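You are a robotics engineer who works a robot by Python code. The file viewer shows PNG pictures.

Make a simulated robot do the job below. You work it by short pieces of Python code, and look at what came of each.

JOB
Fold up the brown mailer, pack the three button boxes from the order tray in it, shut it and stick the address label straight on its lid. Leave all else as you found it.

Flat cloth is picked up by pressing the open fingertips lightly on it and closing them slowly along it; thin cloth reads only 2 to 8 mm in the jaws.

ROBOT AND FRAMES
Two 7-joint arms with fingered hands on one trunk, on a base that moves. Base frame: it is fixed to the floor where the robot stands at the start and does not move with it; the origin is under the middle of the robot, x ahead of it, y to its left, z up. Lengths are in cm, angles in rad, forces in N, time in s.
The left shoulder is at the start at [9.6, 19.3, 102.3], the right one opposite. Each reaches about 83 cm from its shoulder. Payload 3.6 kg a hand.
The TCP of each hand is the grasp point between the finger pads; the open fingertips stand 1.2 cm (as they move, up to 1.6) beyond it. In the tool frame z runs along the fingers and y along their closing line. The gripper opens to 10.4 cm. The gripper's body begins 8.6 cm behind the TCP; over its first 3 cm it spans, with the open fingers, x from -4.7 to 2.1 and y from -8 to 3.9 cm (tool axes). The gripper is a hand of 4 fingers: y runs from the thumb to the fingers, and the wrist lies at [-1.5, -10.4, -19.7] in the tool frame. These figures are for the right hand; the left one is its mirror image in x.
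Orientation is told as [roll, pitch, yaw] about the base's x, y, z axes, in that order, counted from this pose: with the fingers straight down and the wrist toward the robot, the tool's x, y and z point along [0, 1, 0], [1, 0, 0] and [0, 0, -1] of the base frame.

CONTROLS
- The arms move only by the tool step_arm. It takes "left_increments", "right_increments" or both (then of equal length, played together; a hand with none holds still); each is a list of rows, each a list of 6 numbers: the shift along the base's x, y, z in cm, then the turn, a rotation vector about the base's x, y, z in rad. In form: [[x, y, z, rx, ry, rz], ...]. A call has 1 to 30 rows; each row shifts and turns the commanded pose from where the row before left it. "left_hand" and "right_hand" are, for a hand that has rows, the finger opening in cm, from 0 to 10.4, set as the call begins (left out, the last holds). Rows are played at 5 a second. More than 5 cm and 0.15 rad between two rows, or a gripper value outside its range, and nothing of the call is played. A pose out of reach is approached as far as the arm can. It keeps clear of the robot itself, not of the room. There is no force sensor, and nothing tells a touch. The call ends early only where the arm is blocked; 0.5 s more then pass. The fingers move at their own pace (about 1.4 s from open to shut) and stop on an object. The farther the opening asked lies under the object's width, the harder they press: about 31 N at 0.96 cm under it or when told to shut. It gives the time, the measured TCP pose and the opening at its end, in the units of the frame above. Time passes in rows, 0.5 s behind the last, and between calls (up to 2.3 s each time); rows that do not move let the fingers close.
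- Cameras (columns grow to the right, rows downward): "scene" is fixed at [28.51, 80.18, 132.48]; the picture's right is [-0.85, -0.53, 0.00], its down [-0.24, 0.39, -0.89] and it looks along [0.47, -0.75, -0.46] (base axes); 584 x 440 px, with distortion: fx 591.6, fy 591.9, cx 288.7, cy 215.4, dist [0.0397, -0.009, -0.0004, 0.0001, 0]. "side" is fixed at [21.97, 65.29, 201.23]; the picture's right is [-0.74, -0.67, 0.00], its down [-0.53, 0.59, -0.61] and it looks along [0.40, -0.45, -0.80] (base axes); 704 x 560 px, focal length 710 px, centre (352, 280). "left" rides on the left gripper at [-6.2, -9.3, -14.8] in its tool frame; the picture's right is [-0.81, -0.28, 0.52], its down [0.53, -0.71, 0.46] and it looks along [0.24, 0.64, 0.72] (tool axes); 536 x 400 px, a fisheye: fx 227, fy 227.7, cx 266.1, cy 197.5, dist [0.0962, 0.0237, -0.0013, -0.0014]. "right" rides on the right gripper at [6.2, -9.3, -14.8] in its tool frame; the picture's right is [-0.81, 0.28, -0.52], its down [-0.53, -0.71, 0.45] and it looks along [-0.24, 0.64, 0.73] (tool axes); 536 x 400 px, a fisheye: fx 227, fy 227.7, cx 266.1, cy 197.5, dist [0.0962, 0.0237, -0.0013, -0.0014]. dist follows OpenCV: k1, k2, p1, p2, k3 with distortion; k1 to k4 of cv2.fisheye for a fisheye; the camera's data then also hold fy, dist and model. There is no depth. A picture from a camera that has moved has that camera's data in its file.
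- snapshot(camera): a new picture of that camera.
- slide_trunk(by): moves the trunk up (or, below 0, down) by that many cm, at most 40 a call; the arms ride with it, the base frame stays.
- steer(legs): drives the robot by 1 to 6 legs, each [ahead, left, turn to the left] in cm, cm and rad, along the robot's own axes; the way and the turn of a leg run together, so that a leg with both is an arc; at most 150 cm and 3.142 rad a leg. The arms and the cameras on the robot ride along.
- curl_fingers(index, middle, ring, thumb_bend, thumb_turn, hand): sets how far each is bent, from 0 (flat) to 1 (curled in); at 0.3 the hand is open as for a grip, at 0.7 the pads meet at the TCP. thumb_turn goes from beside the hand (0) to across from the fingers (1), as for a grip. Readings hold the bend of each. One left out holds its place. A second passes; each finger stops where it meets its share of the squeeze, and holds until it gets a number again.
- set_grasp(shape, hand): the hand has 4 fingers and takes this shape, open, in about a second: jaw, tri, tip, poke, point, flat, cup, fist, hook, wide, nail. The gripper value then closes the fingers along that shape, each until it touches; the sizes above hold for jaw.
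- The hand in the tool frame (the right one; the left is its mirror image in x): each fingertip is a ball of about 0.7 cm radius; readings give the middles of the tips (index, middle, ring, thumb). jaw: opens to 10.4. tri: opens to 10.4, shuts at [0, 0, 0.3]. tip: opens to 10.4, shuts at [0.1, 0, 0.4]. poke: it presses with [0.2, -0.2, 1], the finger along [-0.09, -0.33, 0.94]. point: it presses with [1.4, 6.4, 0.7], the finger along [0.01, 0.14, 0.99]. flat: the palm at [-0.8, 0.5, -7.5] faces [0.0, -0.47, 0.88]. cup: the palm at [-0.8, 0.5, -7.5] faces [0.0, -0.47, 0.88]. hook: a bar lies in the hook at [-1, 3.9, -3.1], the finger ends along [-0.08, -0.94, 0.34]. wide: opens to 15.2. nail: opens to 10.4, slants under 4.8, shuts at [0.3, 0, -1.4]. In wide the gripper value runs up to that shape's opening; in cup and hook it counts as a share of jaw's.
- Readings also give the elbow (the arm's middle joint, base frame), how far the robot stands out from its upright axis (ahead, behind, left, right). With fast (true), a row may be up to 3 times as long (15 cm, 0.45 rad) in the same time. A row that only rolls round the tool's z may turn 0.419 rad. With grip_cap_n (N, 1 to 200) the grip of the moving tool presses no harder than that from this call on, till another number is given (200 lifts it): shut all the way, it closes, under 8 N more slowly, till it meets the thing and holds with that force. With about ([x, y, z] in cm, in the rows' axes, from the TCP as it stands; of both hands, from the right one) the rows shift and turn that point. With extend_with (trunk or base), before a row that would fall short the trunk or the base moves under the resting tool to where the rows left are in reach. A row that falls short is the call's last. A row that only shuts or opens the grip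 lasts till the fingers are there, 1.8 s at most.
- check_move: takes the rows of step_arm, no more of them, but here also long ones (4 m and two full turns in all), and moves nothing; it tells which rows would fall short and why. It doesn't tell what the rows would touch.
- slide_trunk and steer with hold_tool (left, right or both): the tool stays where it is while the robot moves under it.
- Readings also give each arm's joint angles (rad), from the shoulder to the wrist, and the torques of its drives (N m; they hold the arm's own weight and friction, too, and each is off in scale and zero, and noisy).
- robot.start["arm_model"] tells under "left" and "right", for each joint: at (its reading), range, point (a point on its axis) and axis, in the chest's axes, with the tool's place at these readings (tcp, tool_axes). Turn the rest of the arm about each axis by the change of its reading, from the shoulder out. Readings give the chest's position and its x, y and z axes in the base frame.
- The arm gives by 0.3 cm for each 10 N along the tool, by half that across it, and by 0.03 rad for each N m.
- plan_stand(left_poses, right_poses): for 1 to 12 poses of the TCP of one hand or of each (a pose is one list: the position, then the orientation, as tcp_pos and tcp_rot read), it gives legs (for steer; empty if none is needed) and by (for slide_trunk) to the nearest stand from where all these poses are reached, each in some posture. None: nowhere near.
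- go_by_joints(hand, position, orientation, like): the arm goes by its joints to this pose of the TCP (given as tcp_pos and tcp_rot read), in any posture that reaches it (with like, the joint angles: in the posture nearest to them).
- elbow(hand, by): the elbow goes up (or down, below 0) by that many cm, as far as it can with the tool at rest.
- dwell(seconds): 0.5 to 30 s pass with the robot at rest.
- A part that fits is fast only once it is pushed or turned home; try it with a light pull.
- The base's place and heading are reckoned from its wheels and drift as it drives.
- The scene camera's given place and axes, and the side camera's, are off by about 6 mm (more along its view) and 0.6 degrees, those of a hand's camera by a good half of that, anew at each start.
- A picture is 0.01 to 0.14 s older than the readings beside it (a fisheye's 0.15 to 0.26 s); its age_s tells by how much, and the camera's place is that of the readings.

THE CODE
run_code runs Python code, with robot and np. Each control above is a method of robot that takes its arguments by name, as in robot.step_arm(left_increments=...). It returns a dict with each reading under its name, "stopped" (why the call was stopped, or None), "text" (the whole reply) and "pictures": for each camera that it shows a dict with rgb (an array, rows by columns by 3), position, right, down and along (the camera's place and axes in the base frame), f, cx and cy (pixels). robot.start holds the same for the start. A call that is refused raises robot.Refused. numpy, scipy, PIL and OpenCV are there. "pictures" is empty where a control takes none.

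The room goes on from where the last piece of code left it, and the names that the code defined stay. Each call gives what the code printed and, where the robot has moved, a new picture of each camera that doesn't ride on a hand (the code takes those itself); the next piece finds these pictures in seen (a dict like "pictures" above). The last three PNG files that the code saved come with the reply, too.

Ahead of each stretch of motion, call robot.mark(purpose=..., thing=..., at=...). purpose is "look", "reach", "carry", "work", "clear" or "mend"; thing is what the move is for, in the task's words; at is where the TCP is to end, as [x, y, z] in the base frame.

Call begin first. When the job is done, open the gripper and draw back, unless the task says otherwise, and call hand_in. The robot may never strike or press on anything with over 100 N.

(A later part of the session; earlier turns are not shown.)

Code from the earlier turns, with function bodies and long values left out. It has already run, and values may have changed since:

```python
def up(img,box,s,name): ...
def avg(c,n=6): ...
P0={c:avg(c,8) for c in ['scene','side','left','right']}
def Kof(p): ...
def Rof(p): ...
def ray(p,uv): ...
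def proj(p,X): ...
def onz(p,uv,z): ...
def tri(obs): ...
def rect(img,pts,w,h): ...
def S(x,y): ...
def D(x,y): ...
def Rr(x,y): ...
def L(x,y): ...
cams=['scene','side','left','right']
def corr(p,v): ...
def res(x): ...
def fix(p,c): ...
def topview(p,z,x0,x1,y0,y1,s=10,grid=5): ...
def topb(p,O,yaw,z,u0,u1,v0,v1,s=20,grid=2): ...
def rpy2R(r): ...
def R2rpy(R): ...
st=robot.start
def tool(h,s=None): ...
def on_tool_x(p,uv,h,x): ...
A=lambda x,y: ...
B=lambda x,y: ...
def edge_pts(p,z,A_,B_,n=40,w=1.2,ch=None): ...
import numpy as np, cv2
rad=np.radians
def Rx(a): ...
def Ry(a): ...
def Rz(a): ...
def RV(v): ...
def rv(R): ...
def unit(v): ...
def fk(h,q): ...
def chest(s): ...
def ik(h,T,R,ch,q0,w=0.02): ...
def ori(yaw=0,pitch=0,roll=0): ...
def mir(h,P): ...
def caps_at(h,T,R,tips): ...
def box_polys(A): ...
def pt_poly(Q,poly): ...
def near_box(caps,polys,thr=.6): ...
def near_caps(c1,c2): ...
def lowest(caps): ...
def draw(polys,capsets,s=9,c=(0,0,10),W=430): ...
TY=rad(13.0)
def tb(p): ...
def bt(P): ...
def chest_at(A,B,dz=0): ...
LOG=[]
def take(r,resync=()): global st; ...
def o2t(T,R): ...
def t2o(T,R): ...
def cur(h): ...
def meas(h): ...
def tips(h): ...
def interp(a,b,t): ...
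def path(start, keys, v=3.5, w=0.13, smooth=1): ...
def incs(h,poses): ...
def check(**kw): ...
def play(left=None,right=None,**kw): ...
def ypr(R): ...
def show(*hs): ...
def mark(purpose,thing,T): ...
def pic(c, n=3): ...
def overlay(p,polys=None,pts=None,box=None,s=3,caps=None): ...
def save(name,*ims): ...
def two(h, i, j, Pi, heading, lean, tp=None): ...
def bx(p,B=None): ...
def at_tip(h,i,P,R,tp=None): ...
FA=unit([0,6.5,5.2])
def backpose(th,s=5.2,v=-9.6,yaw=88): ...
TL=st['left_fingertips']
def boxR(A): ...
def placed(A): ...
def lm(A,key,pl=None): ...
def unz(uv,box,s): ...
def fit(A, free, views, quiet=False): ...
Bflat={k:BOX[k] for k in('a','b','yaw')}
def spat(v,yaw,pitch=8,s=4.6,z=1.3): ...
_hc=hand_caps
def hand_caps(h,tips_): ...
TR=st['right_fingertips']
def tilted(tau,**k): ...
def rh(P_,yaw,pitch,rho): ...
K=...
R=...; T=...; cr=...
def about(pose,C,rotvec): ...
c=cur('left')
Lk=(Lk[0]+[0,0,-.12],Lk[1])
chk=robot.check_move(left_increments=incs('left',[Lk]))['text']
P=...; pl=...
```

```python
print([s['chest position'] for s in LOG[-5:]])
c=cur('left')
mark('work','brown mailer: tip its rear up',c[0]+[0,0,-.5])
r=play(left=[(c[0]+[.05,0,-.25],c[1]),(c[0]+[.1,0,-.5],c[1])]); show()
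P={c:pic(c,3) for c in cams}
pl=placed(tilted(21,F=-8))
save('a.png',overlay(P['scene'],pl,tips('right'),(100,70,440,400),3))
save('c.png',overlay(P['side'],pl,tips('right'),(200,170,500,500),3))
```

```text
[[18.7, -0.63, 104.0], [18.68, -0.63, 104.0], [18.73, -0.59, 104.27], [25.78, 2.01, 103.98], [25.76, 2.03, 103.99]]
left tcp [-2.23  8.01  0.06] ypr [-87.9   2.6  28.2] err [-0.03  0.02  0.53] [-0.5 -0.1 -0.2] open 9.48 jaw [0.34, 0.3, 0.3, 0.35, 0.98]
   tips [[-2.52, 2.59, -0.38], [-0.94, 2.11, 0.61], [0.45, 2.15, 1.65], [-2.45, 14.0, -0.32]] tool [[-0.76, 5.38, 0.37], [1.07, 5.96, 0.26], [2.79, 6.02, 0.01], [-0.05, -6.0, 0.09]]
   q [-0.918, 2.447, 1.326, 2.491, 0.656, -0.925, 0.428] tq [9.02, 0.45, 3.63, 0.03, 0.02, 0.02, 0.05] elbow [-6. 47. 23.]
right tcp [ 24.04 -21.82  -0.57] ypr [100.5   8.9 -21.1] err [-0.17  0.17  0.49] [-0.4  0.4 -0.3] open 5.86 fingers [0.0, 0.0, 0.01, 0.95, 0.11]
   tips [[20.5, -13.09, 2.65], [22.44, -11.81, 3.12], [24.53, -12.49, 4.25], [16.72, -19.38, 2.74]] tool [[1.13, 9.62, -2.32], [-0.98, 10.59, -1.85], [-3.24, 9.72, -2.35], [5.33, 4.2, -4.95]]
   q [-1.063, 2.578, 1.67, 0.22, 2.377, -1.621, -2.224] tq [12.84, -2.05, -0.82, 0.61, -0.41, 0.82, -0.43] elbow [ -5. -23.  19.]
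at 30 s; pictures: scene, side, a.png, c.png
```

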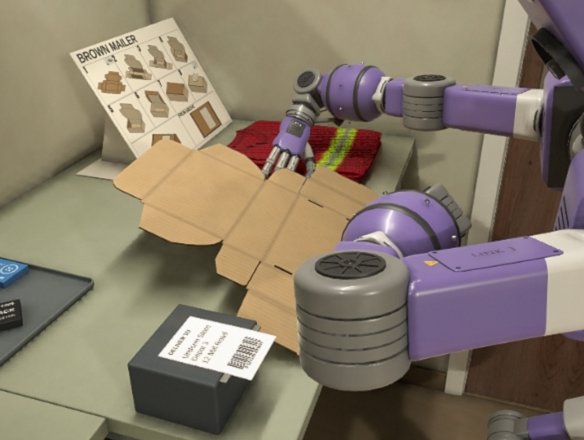

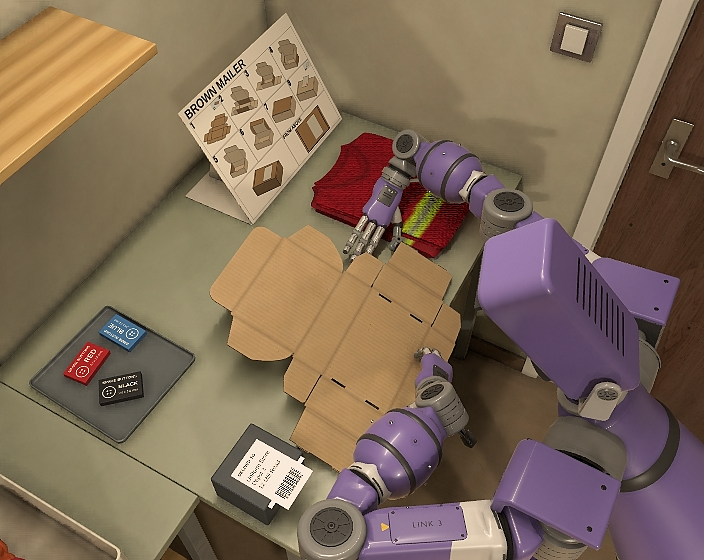

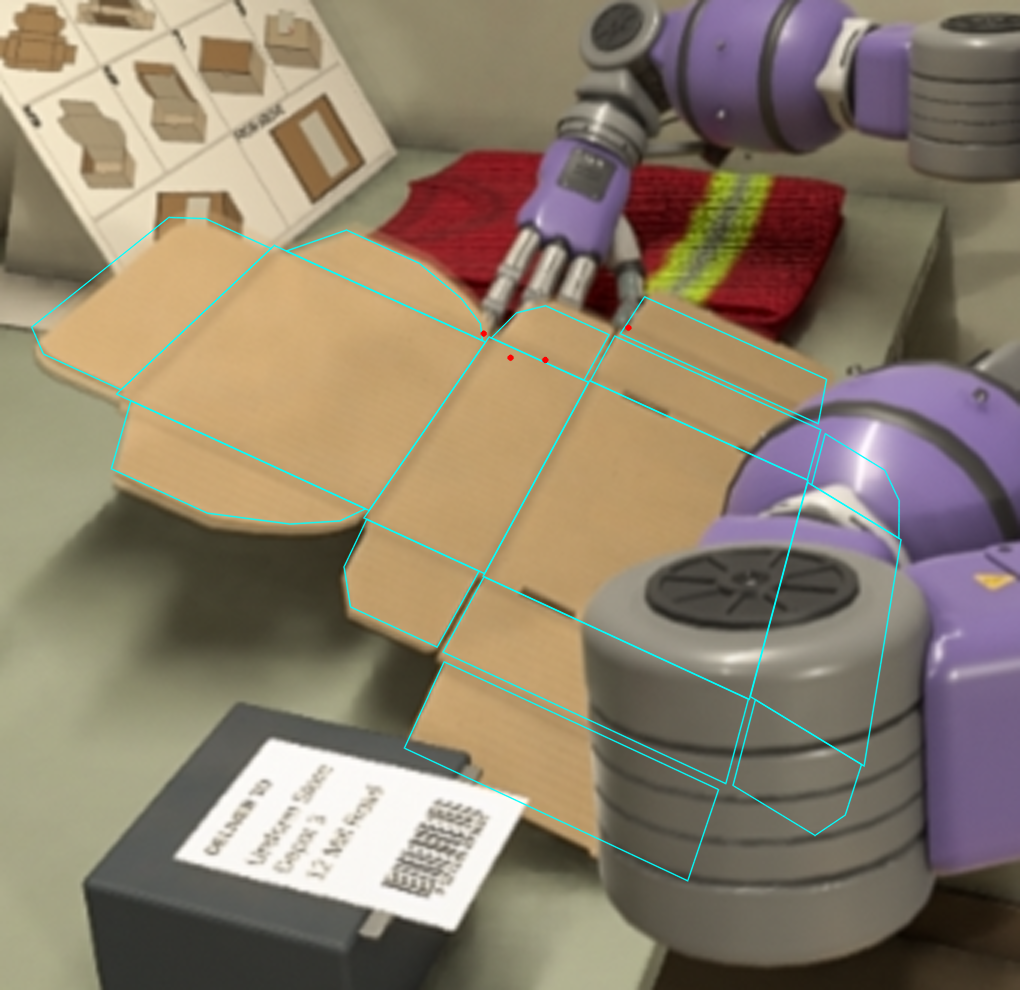

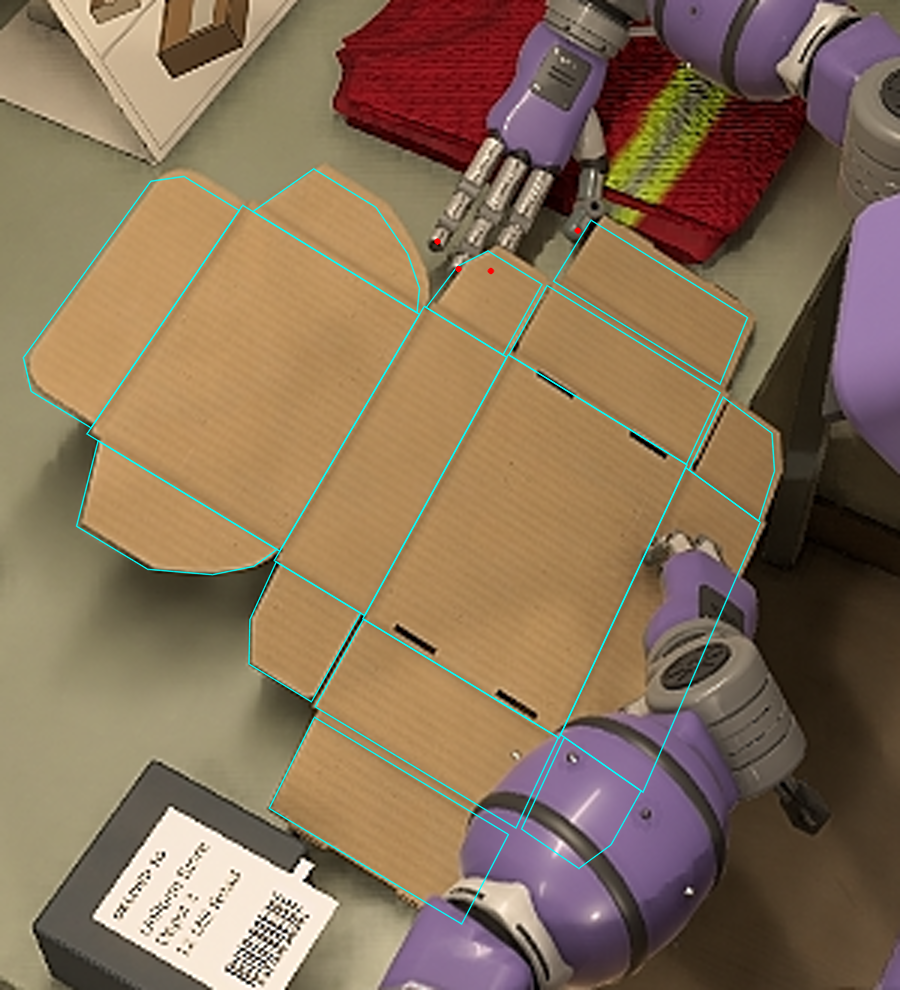

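```python
def tf(p,c):
    p=fix(p,c); q=dict(p); q['position']=bt(p['position']); q['right'],q['down'],q['along']=Rof(p)@Rz(TY); return q
Q0={c:tf(P0[c],c) for c in cams}
save('a.png',overlay(Q0['scene'],None,None,(290,110,400,195),7),overlay(Q0['side'],None,None,(385,140,495,265),6))
T,R=meas('right')
for n,a,b,r_ in caps_at('right',T,R,TR): print(n,a.round(1),b.round(1),r_)
```

```text
index1 [ 20.4 -20.4   6.6] [ 20.4 -16.6   4.6] 0.8
index2 [ 20.4 -16.6   4.6] [ 20.5 -13.1   2.7] 0.72
middle1 [ 22.1 -19.6   7.2] [ 22.2 -15.5   5.3] 0.8
middle2 [ 22.2 -15.5   5.3] [ 22.4 -11.8   3.1] 0.72
ring1 [ 23.9 -20.    7.9] [ 24.1 -16.1   6.2] 0.8
ring2 [ 24.1 -16.1   6.2] [ 24.5 -12.5   4.3] 0.72
palm [ 20.3 -21.5   7.5] [ 20.3 -26.1   9. ] 1.7
palm [ 21.9 -21.3   8.1] [ 21.9 -25.9   9.6] 1.7
palm [ 23.6 -21.1   8.8] [ 23.6 -25.7  10.2] 1.7
heel [ 21.  -26.    9.3] [ 21.2 -28.7   9.6] 2.3
heel [ 23.  -25.8  10.1] [ 23.3 -28.4  10.4] 2.3
flange [ 21.9 -30.7  12.1] [ 21.7 -31.7  13. ] 3.9
wrist [ 21.8 -35.7  16.9] [ 19.9 -36.   16.2] 5.2
cam [ 15.  -35.    9.7] [ 14.5 -36.   10.4] 1.9
camarm [ 18.9 -32.5  12. ] [ 14.8 -35.3  10. ] 0.8
thumb1 [ 19.7 -25.7   7. ] [ 17.6 -24.3   4.7] 1.2
thumb2 [ 17.6 -24.3   4.7] [ 17.3 -21.4   3.6] 0.95
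thumb3 [ 17.3 -21.4   3.6] [ 18.1 -19.3   3.3] 0.8
at 30 s; pictures: a.png
```

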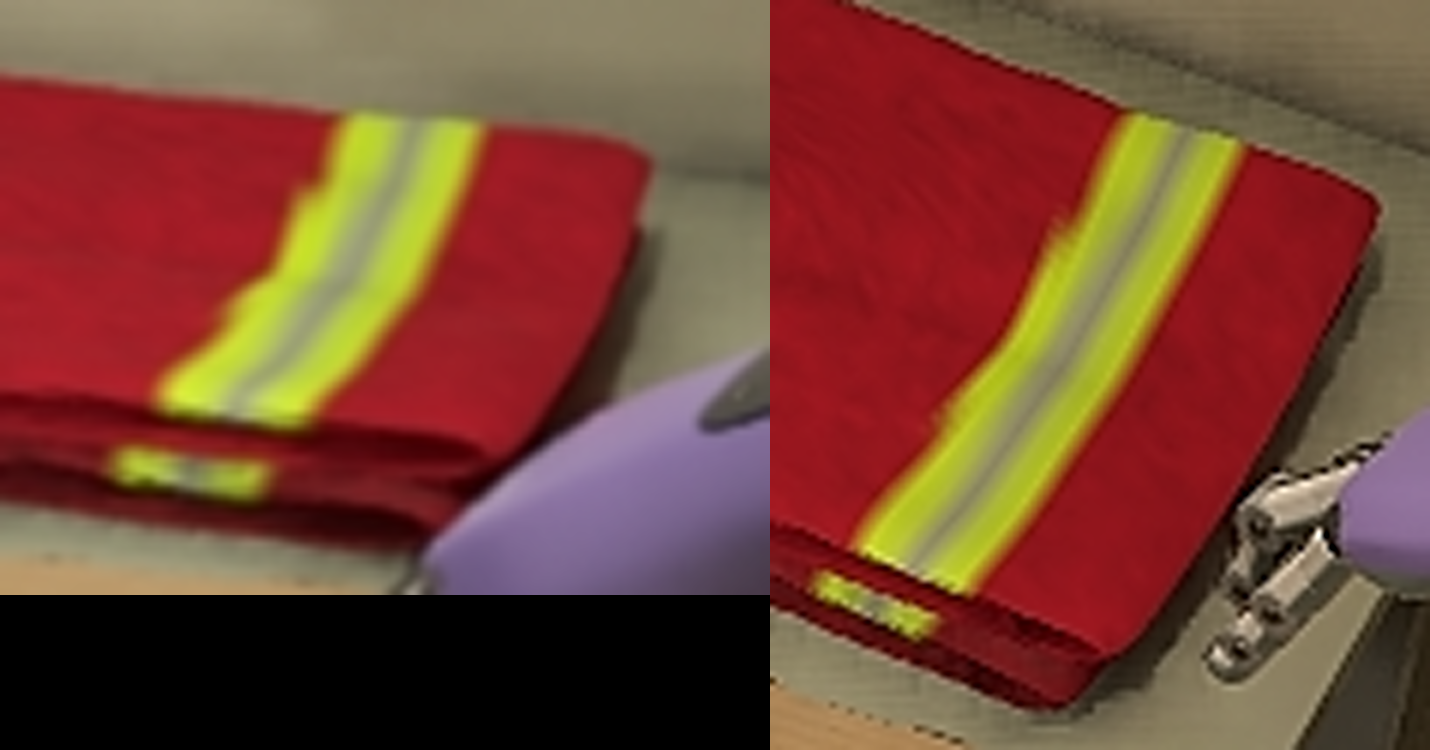

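```python
for u1,u2 in [((235,420),(912,575)),((190,472),(873,607)),((415,117),(1187,132)),((300,195),(1052,235)),((650,160),(1380,207))]:
    print(tri([(Q0['scene'],unz(u1,(290,110),7)),(Q0['side'],unz((u2[0]-770,u2[1]),(385,140),6))]))
```

```text
(array([ 14.8518888 , -23.4444017 ,   3.32437626]), [array([ 0.1, -0. ]), array([-0.1, -0.1])])
(array([ 15.92397183, -22.51825576,   1.88943147]), [array([0.2, 0. ]), array([-0.2, -0.1])])
(array([ 15.36580848, -48.99532543,   4.04803435]), [array([0.5, 0.1]), array([-0.4, -0.2])])
(array([ 17.65723296, -41.6136047 ,   3.59660088]), [array([ 0., -0.]), array([ 0., -0.])])
(array([  7.27216891, -49.74693166,   3.06951272]), [array([0.4, 0.1]), array([-0.3, -0.2])])
at 30 s; pictures: none, as the robot has not moved
```

```python
K=[rh([20.4,-12.4,3.7],86,12,22),rh([20.3,-9,3.4],87,13,24),rh([20.2,-6,2.4],88,14,27),rh([20.0,-3,2.3],90,16,28),rh([19.9,-2.6,4.4],90,20,28)]
pR=path(cur('right'),K,v=1.5); check(right=pR)
mark('reach','back wall of the brown mailer',K[-1][0])
r=play(right=pR); show()
P={c:pic(c,1) for c in cams}
pl=placed(tilted(21,F=-8))
save('a.png',overlay(P['scene'],pl,tips('right'),(100,70,440,400),3))
save('c.png',overlay(P['side'],pl,tips('right'),(200,170,500,500),3))
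save('b.png',overlay(P['right'],pl,tips('right'),None,2))
```

```text
right every row is in reach
right fingertips at the last pose, as now bent (base frame): [[81.3, 1.8, 84.6], [82.7, 3.5, 85.4], [84.9, 3.4, 86.6], [80.0, -5.3, 83.6]]
left tcp [-2.14  7.92  0.07] ypr [-88.    2.9  28.2] err [ 0.06 -0.07  0.54] [-0.8 -0.1 -0.4] open 9.13 jaw [0.31, 0.3, 0.3, 0.38, 0.97]
   tips [[-2.5, 2.03, -0.06], [-0.74, 2.1, 0.49], [0.53, 2.06, 1.69], [-2.4, 13.64, -0.37]] tool [[-0.7, 5.86, 0.11], [1.11, 5.88, 0.46], [2.79, 6.02, 0.01], [-0.13, -5.74, 0.1]]
   q [-0.92, 2.445, 1.328, 2.494, 0.653, -0.923, 0.429] tq [9.43, 0.55, 3.77, -0.18, -0.04, -0.13, 0.02] elbow [-7. 47. 22.]
right tcp [ 24.6  -10.38   0.36] ypr [107.7  15.9 -27.5] err [0.03 0.01 0.06] [ 0.  0. -0.] open 5.83 fingers [0.0, 0.0, 0.01, 1.0, 0.18]
   tips [[19.94, -2.59, 4.47], [21.69, -1.21, 5.27], [23.76, -1.86, 6.46], [17.09, -9.24, 3.37]] tool [[1.13, 9.62, -2.32], [-0.98, 10.59, -1.85], [-3.24, 9.72, -2.35], [5.13, 4.06, -4.9]]
   q [-1.108, 2.456, 1.655, 0.777, 2.532, -1.323, -2.1] tq [16.22, -1.9, 3.65, 1.07, 0.9, 0.04, 0.1] elbow [ -7. -26.  19.]
at 38 s; pictures: scene, side, a.png, c.png, b.png
```

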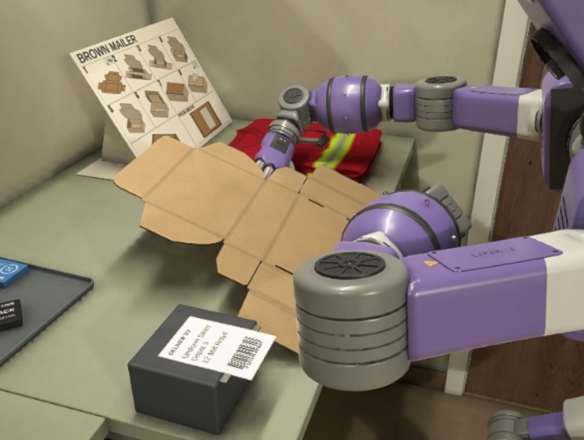

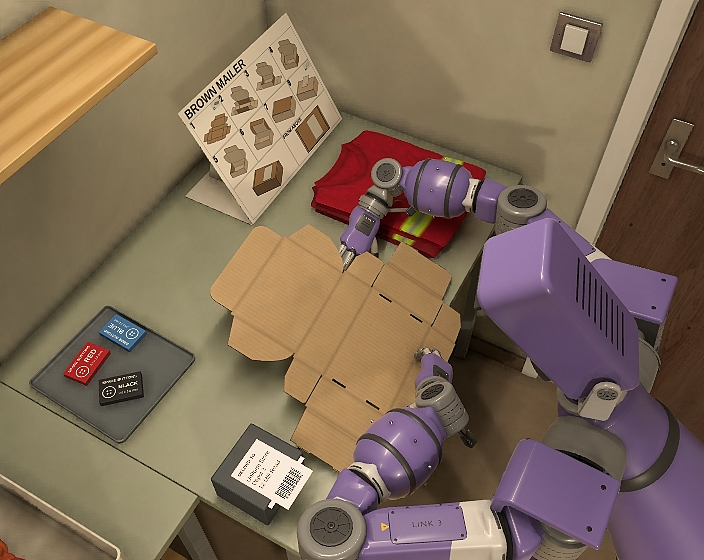

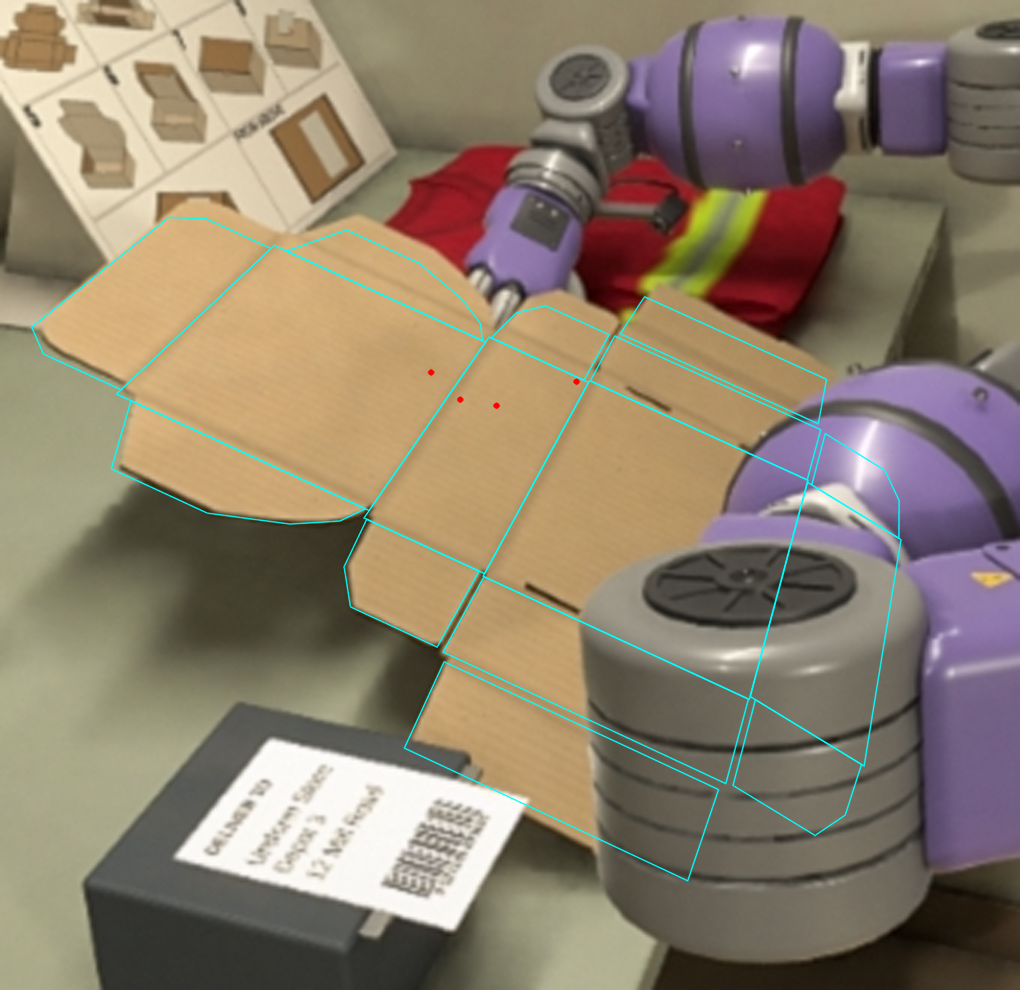

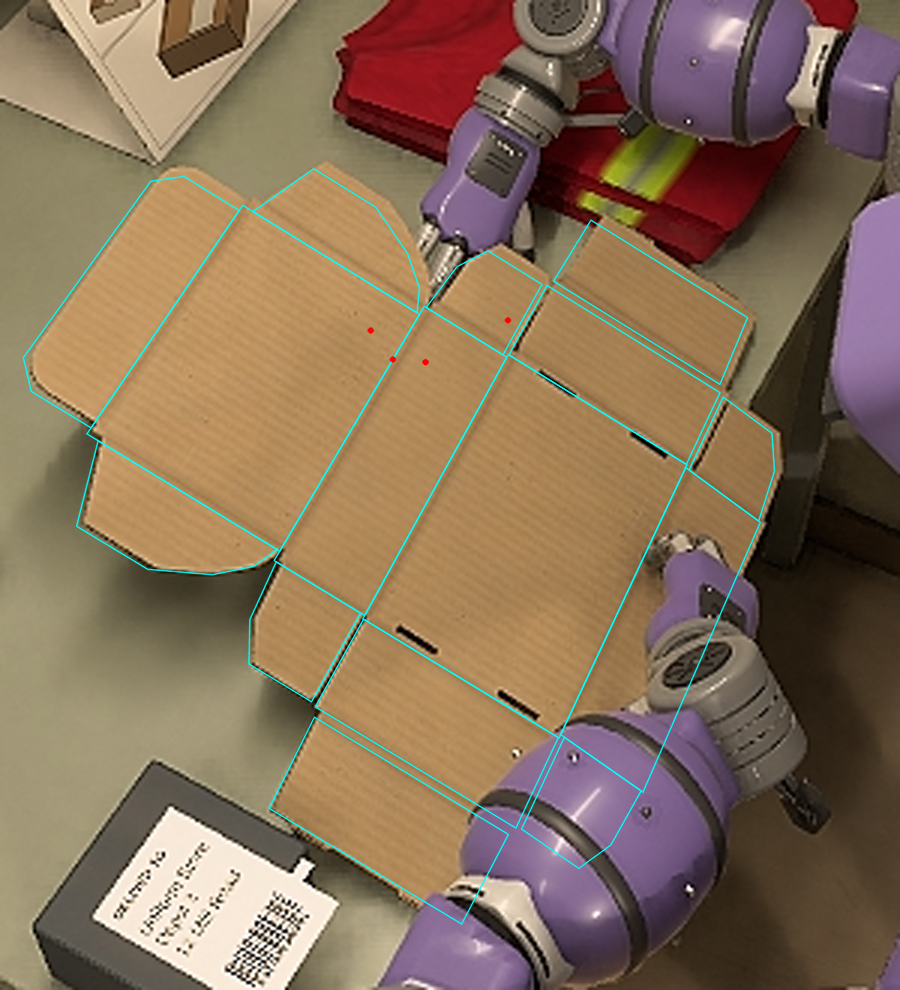

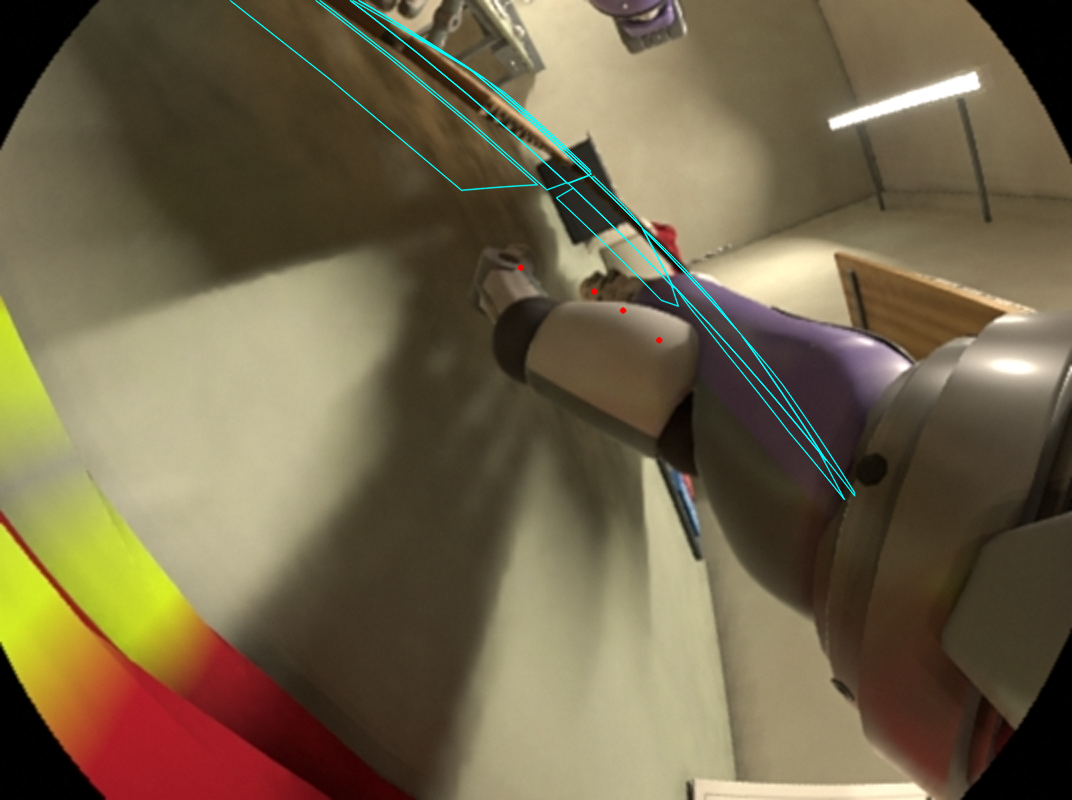

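```python
TL0=robot.start['left_fingertips']
def arcB(th,B,s=5.4,v=-9.0,yaw=None,pitch=None,rho=None):
    t=rad(th)
    rho=np.interp(th,[50,90,125],[46,62,66]) if rho is None else rho
    yaw=np.interp(th,[50,70,90,125],[88,93,97,95]) if yaw is None else yaw
    pitch=np.interp(th,[50,90,125],[13,10,8]) if pitch is None else pitch
    return rh(bx([7.15+s*np.cos(t)+.9*np.sin(t),v,.12+s*np.sin(t)-.9*np.cos(t)],B),yaw+B['yaw'],pitch,rho)
Rh=ori(-16,-3,-5)
def lh(u,v,z,B,R=None): return at_tip('left',1,bx([u,v,z],B),Rh if R is None else R,TL0)
Lh=lh(1.6,-5.2,.2,Bflat); print((np.array(TL0)@Lh[1].T+Lh[0]).round(2))
pR=[arcB(t,Bflat) for t in range(50,130,5)]
check(right=path(cur('right'),pR))
for th in (50,70,90,110,125):
    cr=caps_at('right',*arcB(th,Bflat),TR); cl=caps_at('left',*lh(1.6,-5.2,.85,Bflat),TL0); pl=placed({**Bflat,'B':th})
    print(th,lowest(cr),[float(round(min(a[2],b[2])-r,1)) for n,a,b,r in cr if n in('flange','cam')],near_box(cr,pl,.2),'L',near_box(cl,{k:v for k,v in pl.items() if k!='base'},.6),near_caps(cl,cr))
c=cur('left')
mid=interp(c,Lh,.45)[1]
KL=[(c[0]+[0.2,0,1.5],interp(c,Lh,.1)[1]),at_tip('left',1,[4.0,1.5,3.9],mid,TL0),at_tip('left',1,[9.3,0.6,5.5],Rh,TL0),(*lh(1.6,-5.2,.2,Bflat),.9)]
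pL=path(c,KL,v=2.5); check(left=pL)
pl=placed(tilted(21,F=-8,roll=-2))
for T,R in pL: print((np.array(TL0)@R.T+T).round(1)[[1,3]].tolist(),near_box(caps_at('left',T,R,TL0),pl,.5))
```

```text
[[ 9.41 -1.03  0.5 ]
 [ 9.94  0.57  0.2 ]
 [10.57  2.21  0.49]
 [-1.62  2.86  1.11]]
right every row is in reach
right fingertips at the last pose, as now bent (base frame): [[75.1, -0.1, 85.3], [74.9, 2.0, 86.5], [75.9, 2.6, 88.7], [77.6, -6.8, 84.6]]
50 (2.82, 'thumb2') [9.7, 7.3] {('index1', 'eBR'): -0.1, ('index1', 'dR'): 0.1, ('index2', 'B'): -0.5, ('index2', 'eBR'): -0.6, ('index2', 'lid'): 0.0, ('index2', 'dR'): 0.1, ('middle1', 'lid'): 0.2, ('middle1', 'dR'): -0.6, ('middle2', 'lid'): -0.6, ('middle2', 'dR'): -0.7, ('ring1', 'dR'): -0.8, ('ring2', 'lid'): -0.3, ('ring2', 'dR'): -0.7, ('thumb2', 'eBR'): -0.6, ('thumb3', 'eBR'): -0.8} L {} (8.2, 'middle1', 'index2')
70 (4.14, 'thumb2') [11.6, 8.8] {('index1', 'dR'): -0.2, ('index2', 'B'): -0.1, ('index2', 'eBR'): -0.1, ('index2', 'lid'): 0.1, ('index2', 'dR'): -0.1, ('middle1', 'dR'): -0.3, ('middle2', 'lid'): 0.1, ('middle2', 'dR'): 0.0, ('palm', 'dR'): -0.9, ('thumb2', 'eBR'): 0.1, ('thumb3', 'eBR'): -0.1} L {} (6.7, 'middle1', 'index2')
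90 (4.8, 'index2') [12.9, 9.9] {('index2', 'B'): 0.2} L {} (5.1, 'middle1', 'middle2')
110 (4.78, 'index2') [13.3, 10.4] {('index2', 'B'): 0.2} L {} (3.3, 'middle1', 'middle2')
125 (4.34, 'index2') [13.1, 10.2] {('index2', 'B'): 0.2} L {('middle1', 'B'): 0.2, ('middle1', 'lid'): -0.0, ('middle2', 'B'): 0.2, ('middle2', 'lid'): 0.2, ('ring1', 'B'): 0.2, ('ring1', 'lid'): -0.1, ('ring2', 'B'): 0.3, ('ring2', 'lid'): 0.3, ('palm', 'lid'): -1.0, ('heel', 'lid'): 0.1, ('flange', 'lid'): 0.1, ('flange', 'tuck'): -0.3, ('wrist', 'tuck'): -1.6} (2.0, 'middle1', 'middle2')
left left hand would fall short: row 6, 7, 8, 9, 10, 11, 12, 13, 14 (row 6: joint 2 at its end (1 is at the shoulder); short by 0.5 cm and 0.052 rad; another posture of the arm reaches the last pose; with extend_with the robot looks for a place from which the rows are in reach)
left fingertips at the last pose, as now bent (base frame): [[70.9, 1.0, 80.9], [71.0, 2.7, 80.6], [71.2, 4.4, 80.8], [59.5, 2.1, 81.5]]
[[-0.7, 2.2, 0.1], [-2.3, 13.9, -0.7]] {('index2', 'F'): -0.3, ('middle2', 'F'): -0.5, ('ring2', 'base'): -0.1, ('ring2', 'F'): -0.1, ('thumb2', 'F'): -0.5}
[[-0.3, 2.3, 0.7], [-2.5, 13.8, -0.2]] {('index2', 'F'): 0.0, ('middle2', 'F'): -0.2, ('ring2', 'base'): 0.3, ('ring2', 'F'): 0.4, ('thumb2', 'F'): 0.0}
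[[0.3, 2.3, 1.4], [-2.8, 13.6, 0.4]] {('index2', 'F'): 0.5, ('middle2', 'base'): 0.2, ('middle2', 'F'): 0.2}
[[1.2, 2.1, 2.1], [-3.0, 13.1, 1.0]] {('middle2', 'base'): 0.5}
[[2.1, 1.8, 2.7], [-3.2, 12.3, 1.6]] {}
[[3.1, 1.6, 3.3], [-3.4, 11.4, 2.2]] {}
[[4.1, 1.5, 3.9], [-3.5, 10.5, 2.8]] {}
[[5.1, 1.3, 4.2], [-3.5, 9.4, 3.3]] {}
[[6.1, 1.1, 4.6], [-3.4, 8.2, 3.9]] {}
[[7.0, 0.9, 4.8], [-3.2, 6.9, 4.5]] {}
[[7.8, 0.8, 5.1], [-3.0, 5.6, 5.1]] {}
[[8.6, 0.7, 5.3], [-2.6, 4.2, 5.7]] {}
[[9.2, 0.6, 5.2], [-2.3, 3.2, 6.0]] {}
[[9.4, 0.6, 4.6], [-2.1, 2.9, 5.5]] {('index2', 'base'): 0.3, ('middle2', 'base'): -0.2, ('ring2', 'base'): -0.1}
[[9.5, 0.6, 3.7], [-2.0, 2.9, 4.6]] {('index2', 'base'): -0.6, ('middle2', 'base'): -0.7, ('ring2', 'base'): -0.6}
[[9.6, 0.6, 2.8], [-1.9, 2.9, 3.8]] {('index2', 'base'): -0.7, ('middle2', 'base'): -0.7, ('ring2', 'base'): -0.6}
[[9.7, 0.6, 2.0], [-1.8, 2.9, 2.9]] {('index2', 'base'): -0.7, ('middle2', 'base'): -0.7, ('ring2', 'base'): -0.7}
[[9.8, 0.6, 1.1], [-1.7, 2.9, 2.0]] {('index2', 'base'): -0.6, ('middle1', 'base'): -0.1, ('middle2', 'base'): -0.6, ('ring1', 'base'): 0.2, ('ring2', 'base'): -0.7}
[[9.9, 0.6, 0.4], [-1.6, 2.9, 1.3]] {('index1', 'base'): 0.0, ('index2', 'base'): -0.6, ('middle1', 'base'): -0.8, ('middle2', 'base'): -0.7, ('ring1', 'base'): -0.5, ('ring2', 'base'): -0.7}
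[[9.9, 0.6, 0.2], [-1.6, 2.9, 1.1]] {('index1', 'base'): -0.2, ('index2', 'base'): -0.7, ('middle1', 'base'): -0.6, ('middle2', 'base'): -0.5, ('ring1', 'base'): -0.7, ('ring2', 'base'): -0.6}
at 41 s; pictures: scene, side
```

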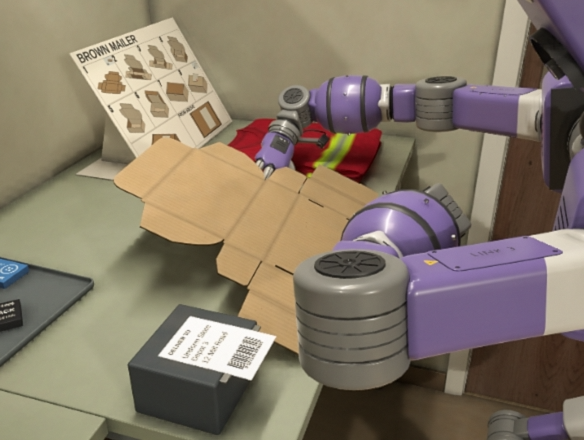

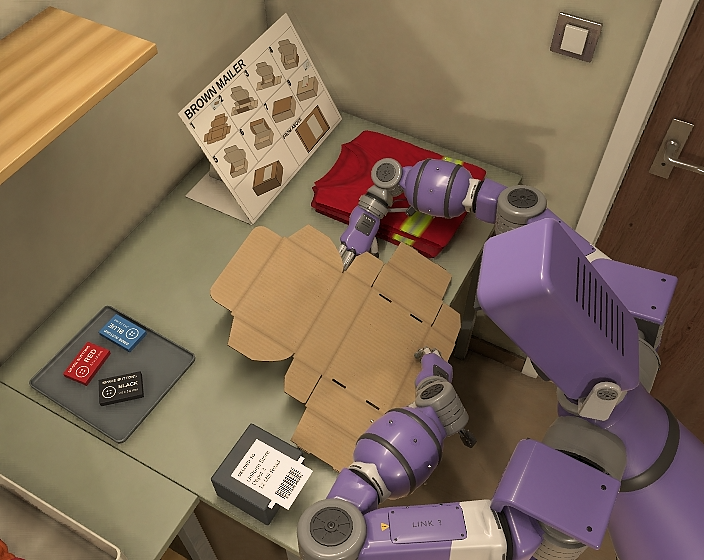

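```python
def hold(u,z,B,lean=30,v=8.6): return two('left',3,0,bx([u,v,z],B),-90+B['yaw'],lean,TL0)
c=cur('left')
def hl(a,z): 
    T,R=hold(0,0,Bflat); return (T+[a-bx([0,8.6,0],Bflat)[0],0,z],R)
KL=[(c[0]+[0.3,0,1.7],c[1]),hl(2.5,2.9),hl(7.1,4.6),(*hold(0.4,.4,Bflat),.8)]
pL=path(c,KL,v=2.0); check(left=pL)
pl=placed(tilted(21,F=-8,roll=-2))
for T,R in pL: print((np.array(TL0)@R.T+T).round(1)[[0,3]].tolist(),near_box(caps_at('left',T,R,TL0),pl,.4))
n=len(pL); cr=cur('right'); A50=arcB(52,Bflat)
R1=rh([20.0,-2.6,4.4],91,15,42)
pR=[interp(cr,R1,min(1,(i+1)/6)) if i<7 else interp(R1,A50,(i-6)/(n-7)) for i in range(n)]
print(n,(A50[0]+A50[1]@TR[0]).round(1)); check(right=pR)
```

```text
left every row is in reach
left fingertips at the last pose, as now bent (base frame): [[69.2, 4.2, 80.8], [70.6, 4.7, 81.6], [71.9, 5.1, 82.7], [65.7, 15.1, 80.7]]
[[-2.3, 2.2, -0.4], [-2.2, 13.9, -0.4]] {('index2', 'F'): -0.1, ('middle2', 'F'): -0.3, ('ring2', 'base'): 0.1, ('ring2', 'F'): 0.1, ('thumb2', 'F'): -0.3}
[[-1.7, 2.2, 0.6], [-1.7, 13.9, 0.6]] {('middle2', 'F'): 0.3, ('thumb2', 'F'): 0.3}
[[-0.3, 2.3, 1.6], [-0.5, 14.0, 1.5]] {}
[[1.6, 2.4, 2.2], [1.0, 14.1, 2.2]] {}
[[3.3, 2.5, 2.9], [2.5, 14.2, 2.9]] {}
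[[4.9, 2.5, 3.5], [4.0, 14.2, 3.5]] {}
[[6.4, 2.5, 4.0], [5.6, 14.2, 4.0]] {('index2', 'base'): 0.4}
[[7.6, 2.5, 4.3], [6.7, 14.2, 4.3]] {('index2', 'base'): 0.2, ('middle2', 'base'): 0.3}
[[8.1, 2.5, 3.9], [7.2, 14.2, 3.9]] {('index2', 'base'): -0.3, ('middle2', 'base'): -0.2, ('thumb2', 'base'): 0.0}
[[8.2, 2.5, 3.2], [7.3, 14.2, 3.2]] {('index2', 'base'): -0.7, ('middle2', 'base'): -0.5, ('ring2', 'base'): -0.2, ('thumb2', 'base'): -0.7}
[[8.3, 2.6, 2.5], [7.4, 14.2, 2.5]] {('index2', 'base'): -0.7, ('middle2', 'base'): -0.6, ('ring2', 'base'): -0.6, ('thumb2', 'base'): -0.6}
[[8.4, 2.6, 1.8], [7.5, 14.2, 1.8]] {('index2', 'base'): -0.6, ('middle2', 'base'): -0.6, ('ring2', 'base'): -0.6, ('thumb2', 'base'): -0.8}
[[8.5, 2.6, 1.1], [7.6, 14.2, 1.1]] {('index2', 'base'): -0.6, ('middle2', 'base'): -0.6, ('ring2', 'base'): -0.6, ('thumb2', 'base'): -0.6}
[[8.6, 2.6, 0.6], [7.7, 14.2, 0.6]] {('index1', 'base'): 0.2, ('index2', 'base'): -0.7, ('middle2', 'base'): -0.7, ('ring2', 'base'): -0.7, ('thumb2', 'base'): -0.7}
[[8.6, 2.6, 0.4], [7.7, 14.2, 0.4]] {('index1', 'base'): -0.0, ('index2', 'base'): -0.6, ('middle2', 'base'): -0.6, ('ring2', 'base'): -0.6, ('thumb2', 'base'): -0.7}
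15 [19.8 -2.5  3.8]
right every row is in reach
right fingertips at the last pose, as now bent (base frame): [[81.2, 1.8, 84.1], [81.9, 3.8, 85.1], [83.6, 4.1, 87.0], [81.5, -5.3, 83.1]]
at 46 s; pictures: scene, side
```

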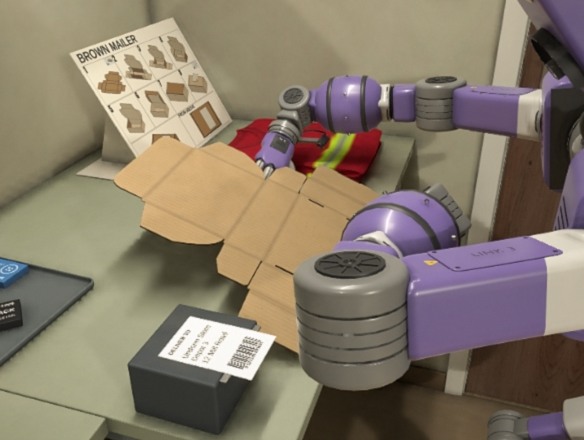

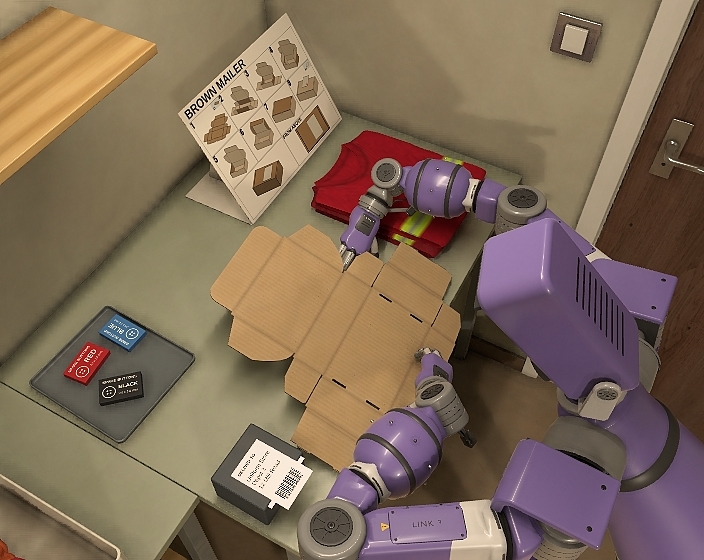

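```python
mark('work','back wall of the brown mailer: hold the base and fold it up',pL[-1][0])
r=play(left=pL,right=pR); show()
def look(A,n=1,which=('scene','side','left')):
    global P
    P={c:pic(c,n) for c in cams}; pl=placed(A) if A else None; tp=np.vstack([tips('left'),tips('right')])
    ims={'scene':lambda:overlay(P['scene'],pl,tp,(120,50,460,400),3),'side':lambda:overlay(P['side'],pl,tp,(220,180,520,500),3),
         'left':lambda:overlay(P['left'],pl,None,None,2),'right':lambda:overlay(P['right'],pl,None,None,2)}
    for nm,c in zip('abc',which): save(nm+'.png',ims[c]())
look({**Bflat,'B':50},which=('scene','side','right'))
```

```text
left tcp [8.26 8.32 1.3 ] ypr [-82.9   2.3  29.7] err [ 0.01 -0.07  0.52] [-0.3  0.2 -0. ] open 10.37 jaw [0.29, 0.3, 0.3, 0.28, 0.97]
   tips [[8.44, 2.21, 1.05], [10.17, 2.64, 1.69], [11.41, 2.71, 2.92], [7.66, 14.2, 1.02]] tool [[-0.75, 6.07, 0.14], [1.11, 5.88, 0.46], [2.79, 6.02, 0.01], [0.09, -5.92, 0.1]]
   q [-0.833, 2.478, 1.321, 2.178, 0.843, -0.763, 0.253] tq [9.72, 0.8, 3.29, 0.07, 0.19, -0.1, 0.03] elbow [-6. 47. 24.]
right tcp [26.85 -9.53  2.4 ] ypr [120.    2.3 -41.5] err [0.24 0.07 0.02] [ 0.  -0.5  0.1] open 5.75 fingers [0.01, 0.01, 0.0, 1.0, 0.19]
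   tips [[20.05, -2.55, 3.76], [21.36, -0.74, 4.83], [22.83, -0.72, 6.81], [18.69, -9.58, 2.84]] tool [[1.15, 9.49, -2.31], [-1.06, 10.45, -1.74], [-3.35, 9.81, -2.39], [5.13, 4.06, -4.9]]
   q [-1.066, 2.452, 1.669, 0.853, 2.431, -1.264, -2.36] tq [18.34, -1.18, 4.27, 2.25, 1.42, -0.29, 0.24] elbow [ -7. -27.  20.]
at 50 s; pictures: scene, side, a.png, b.png, c.png
```

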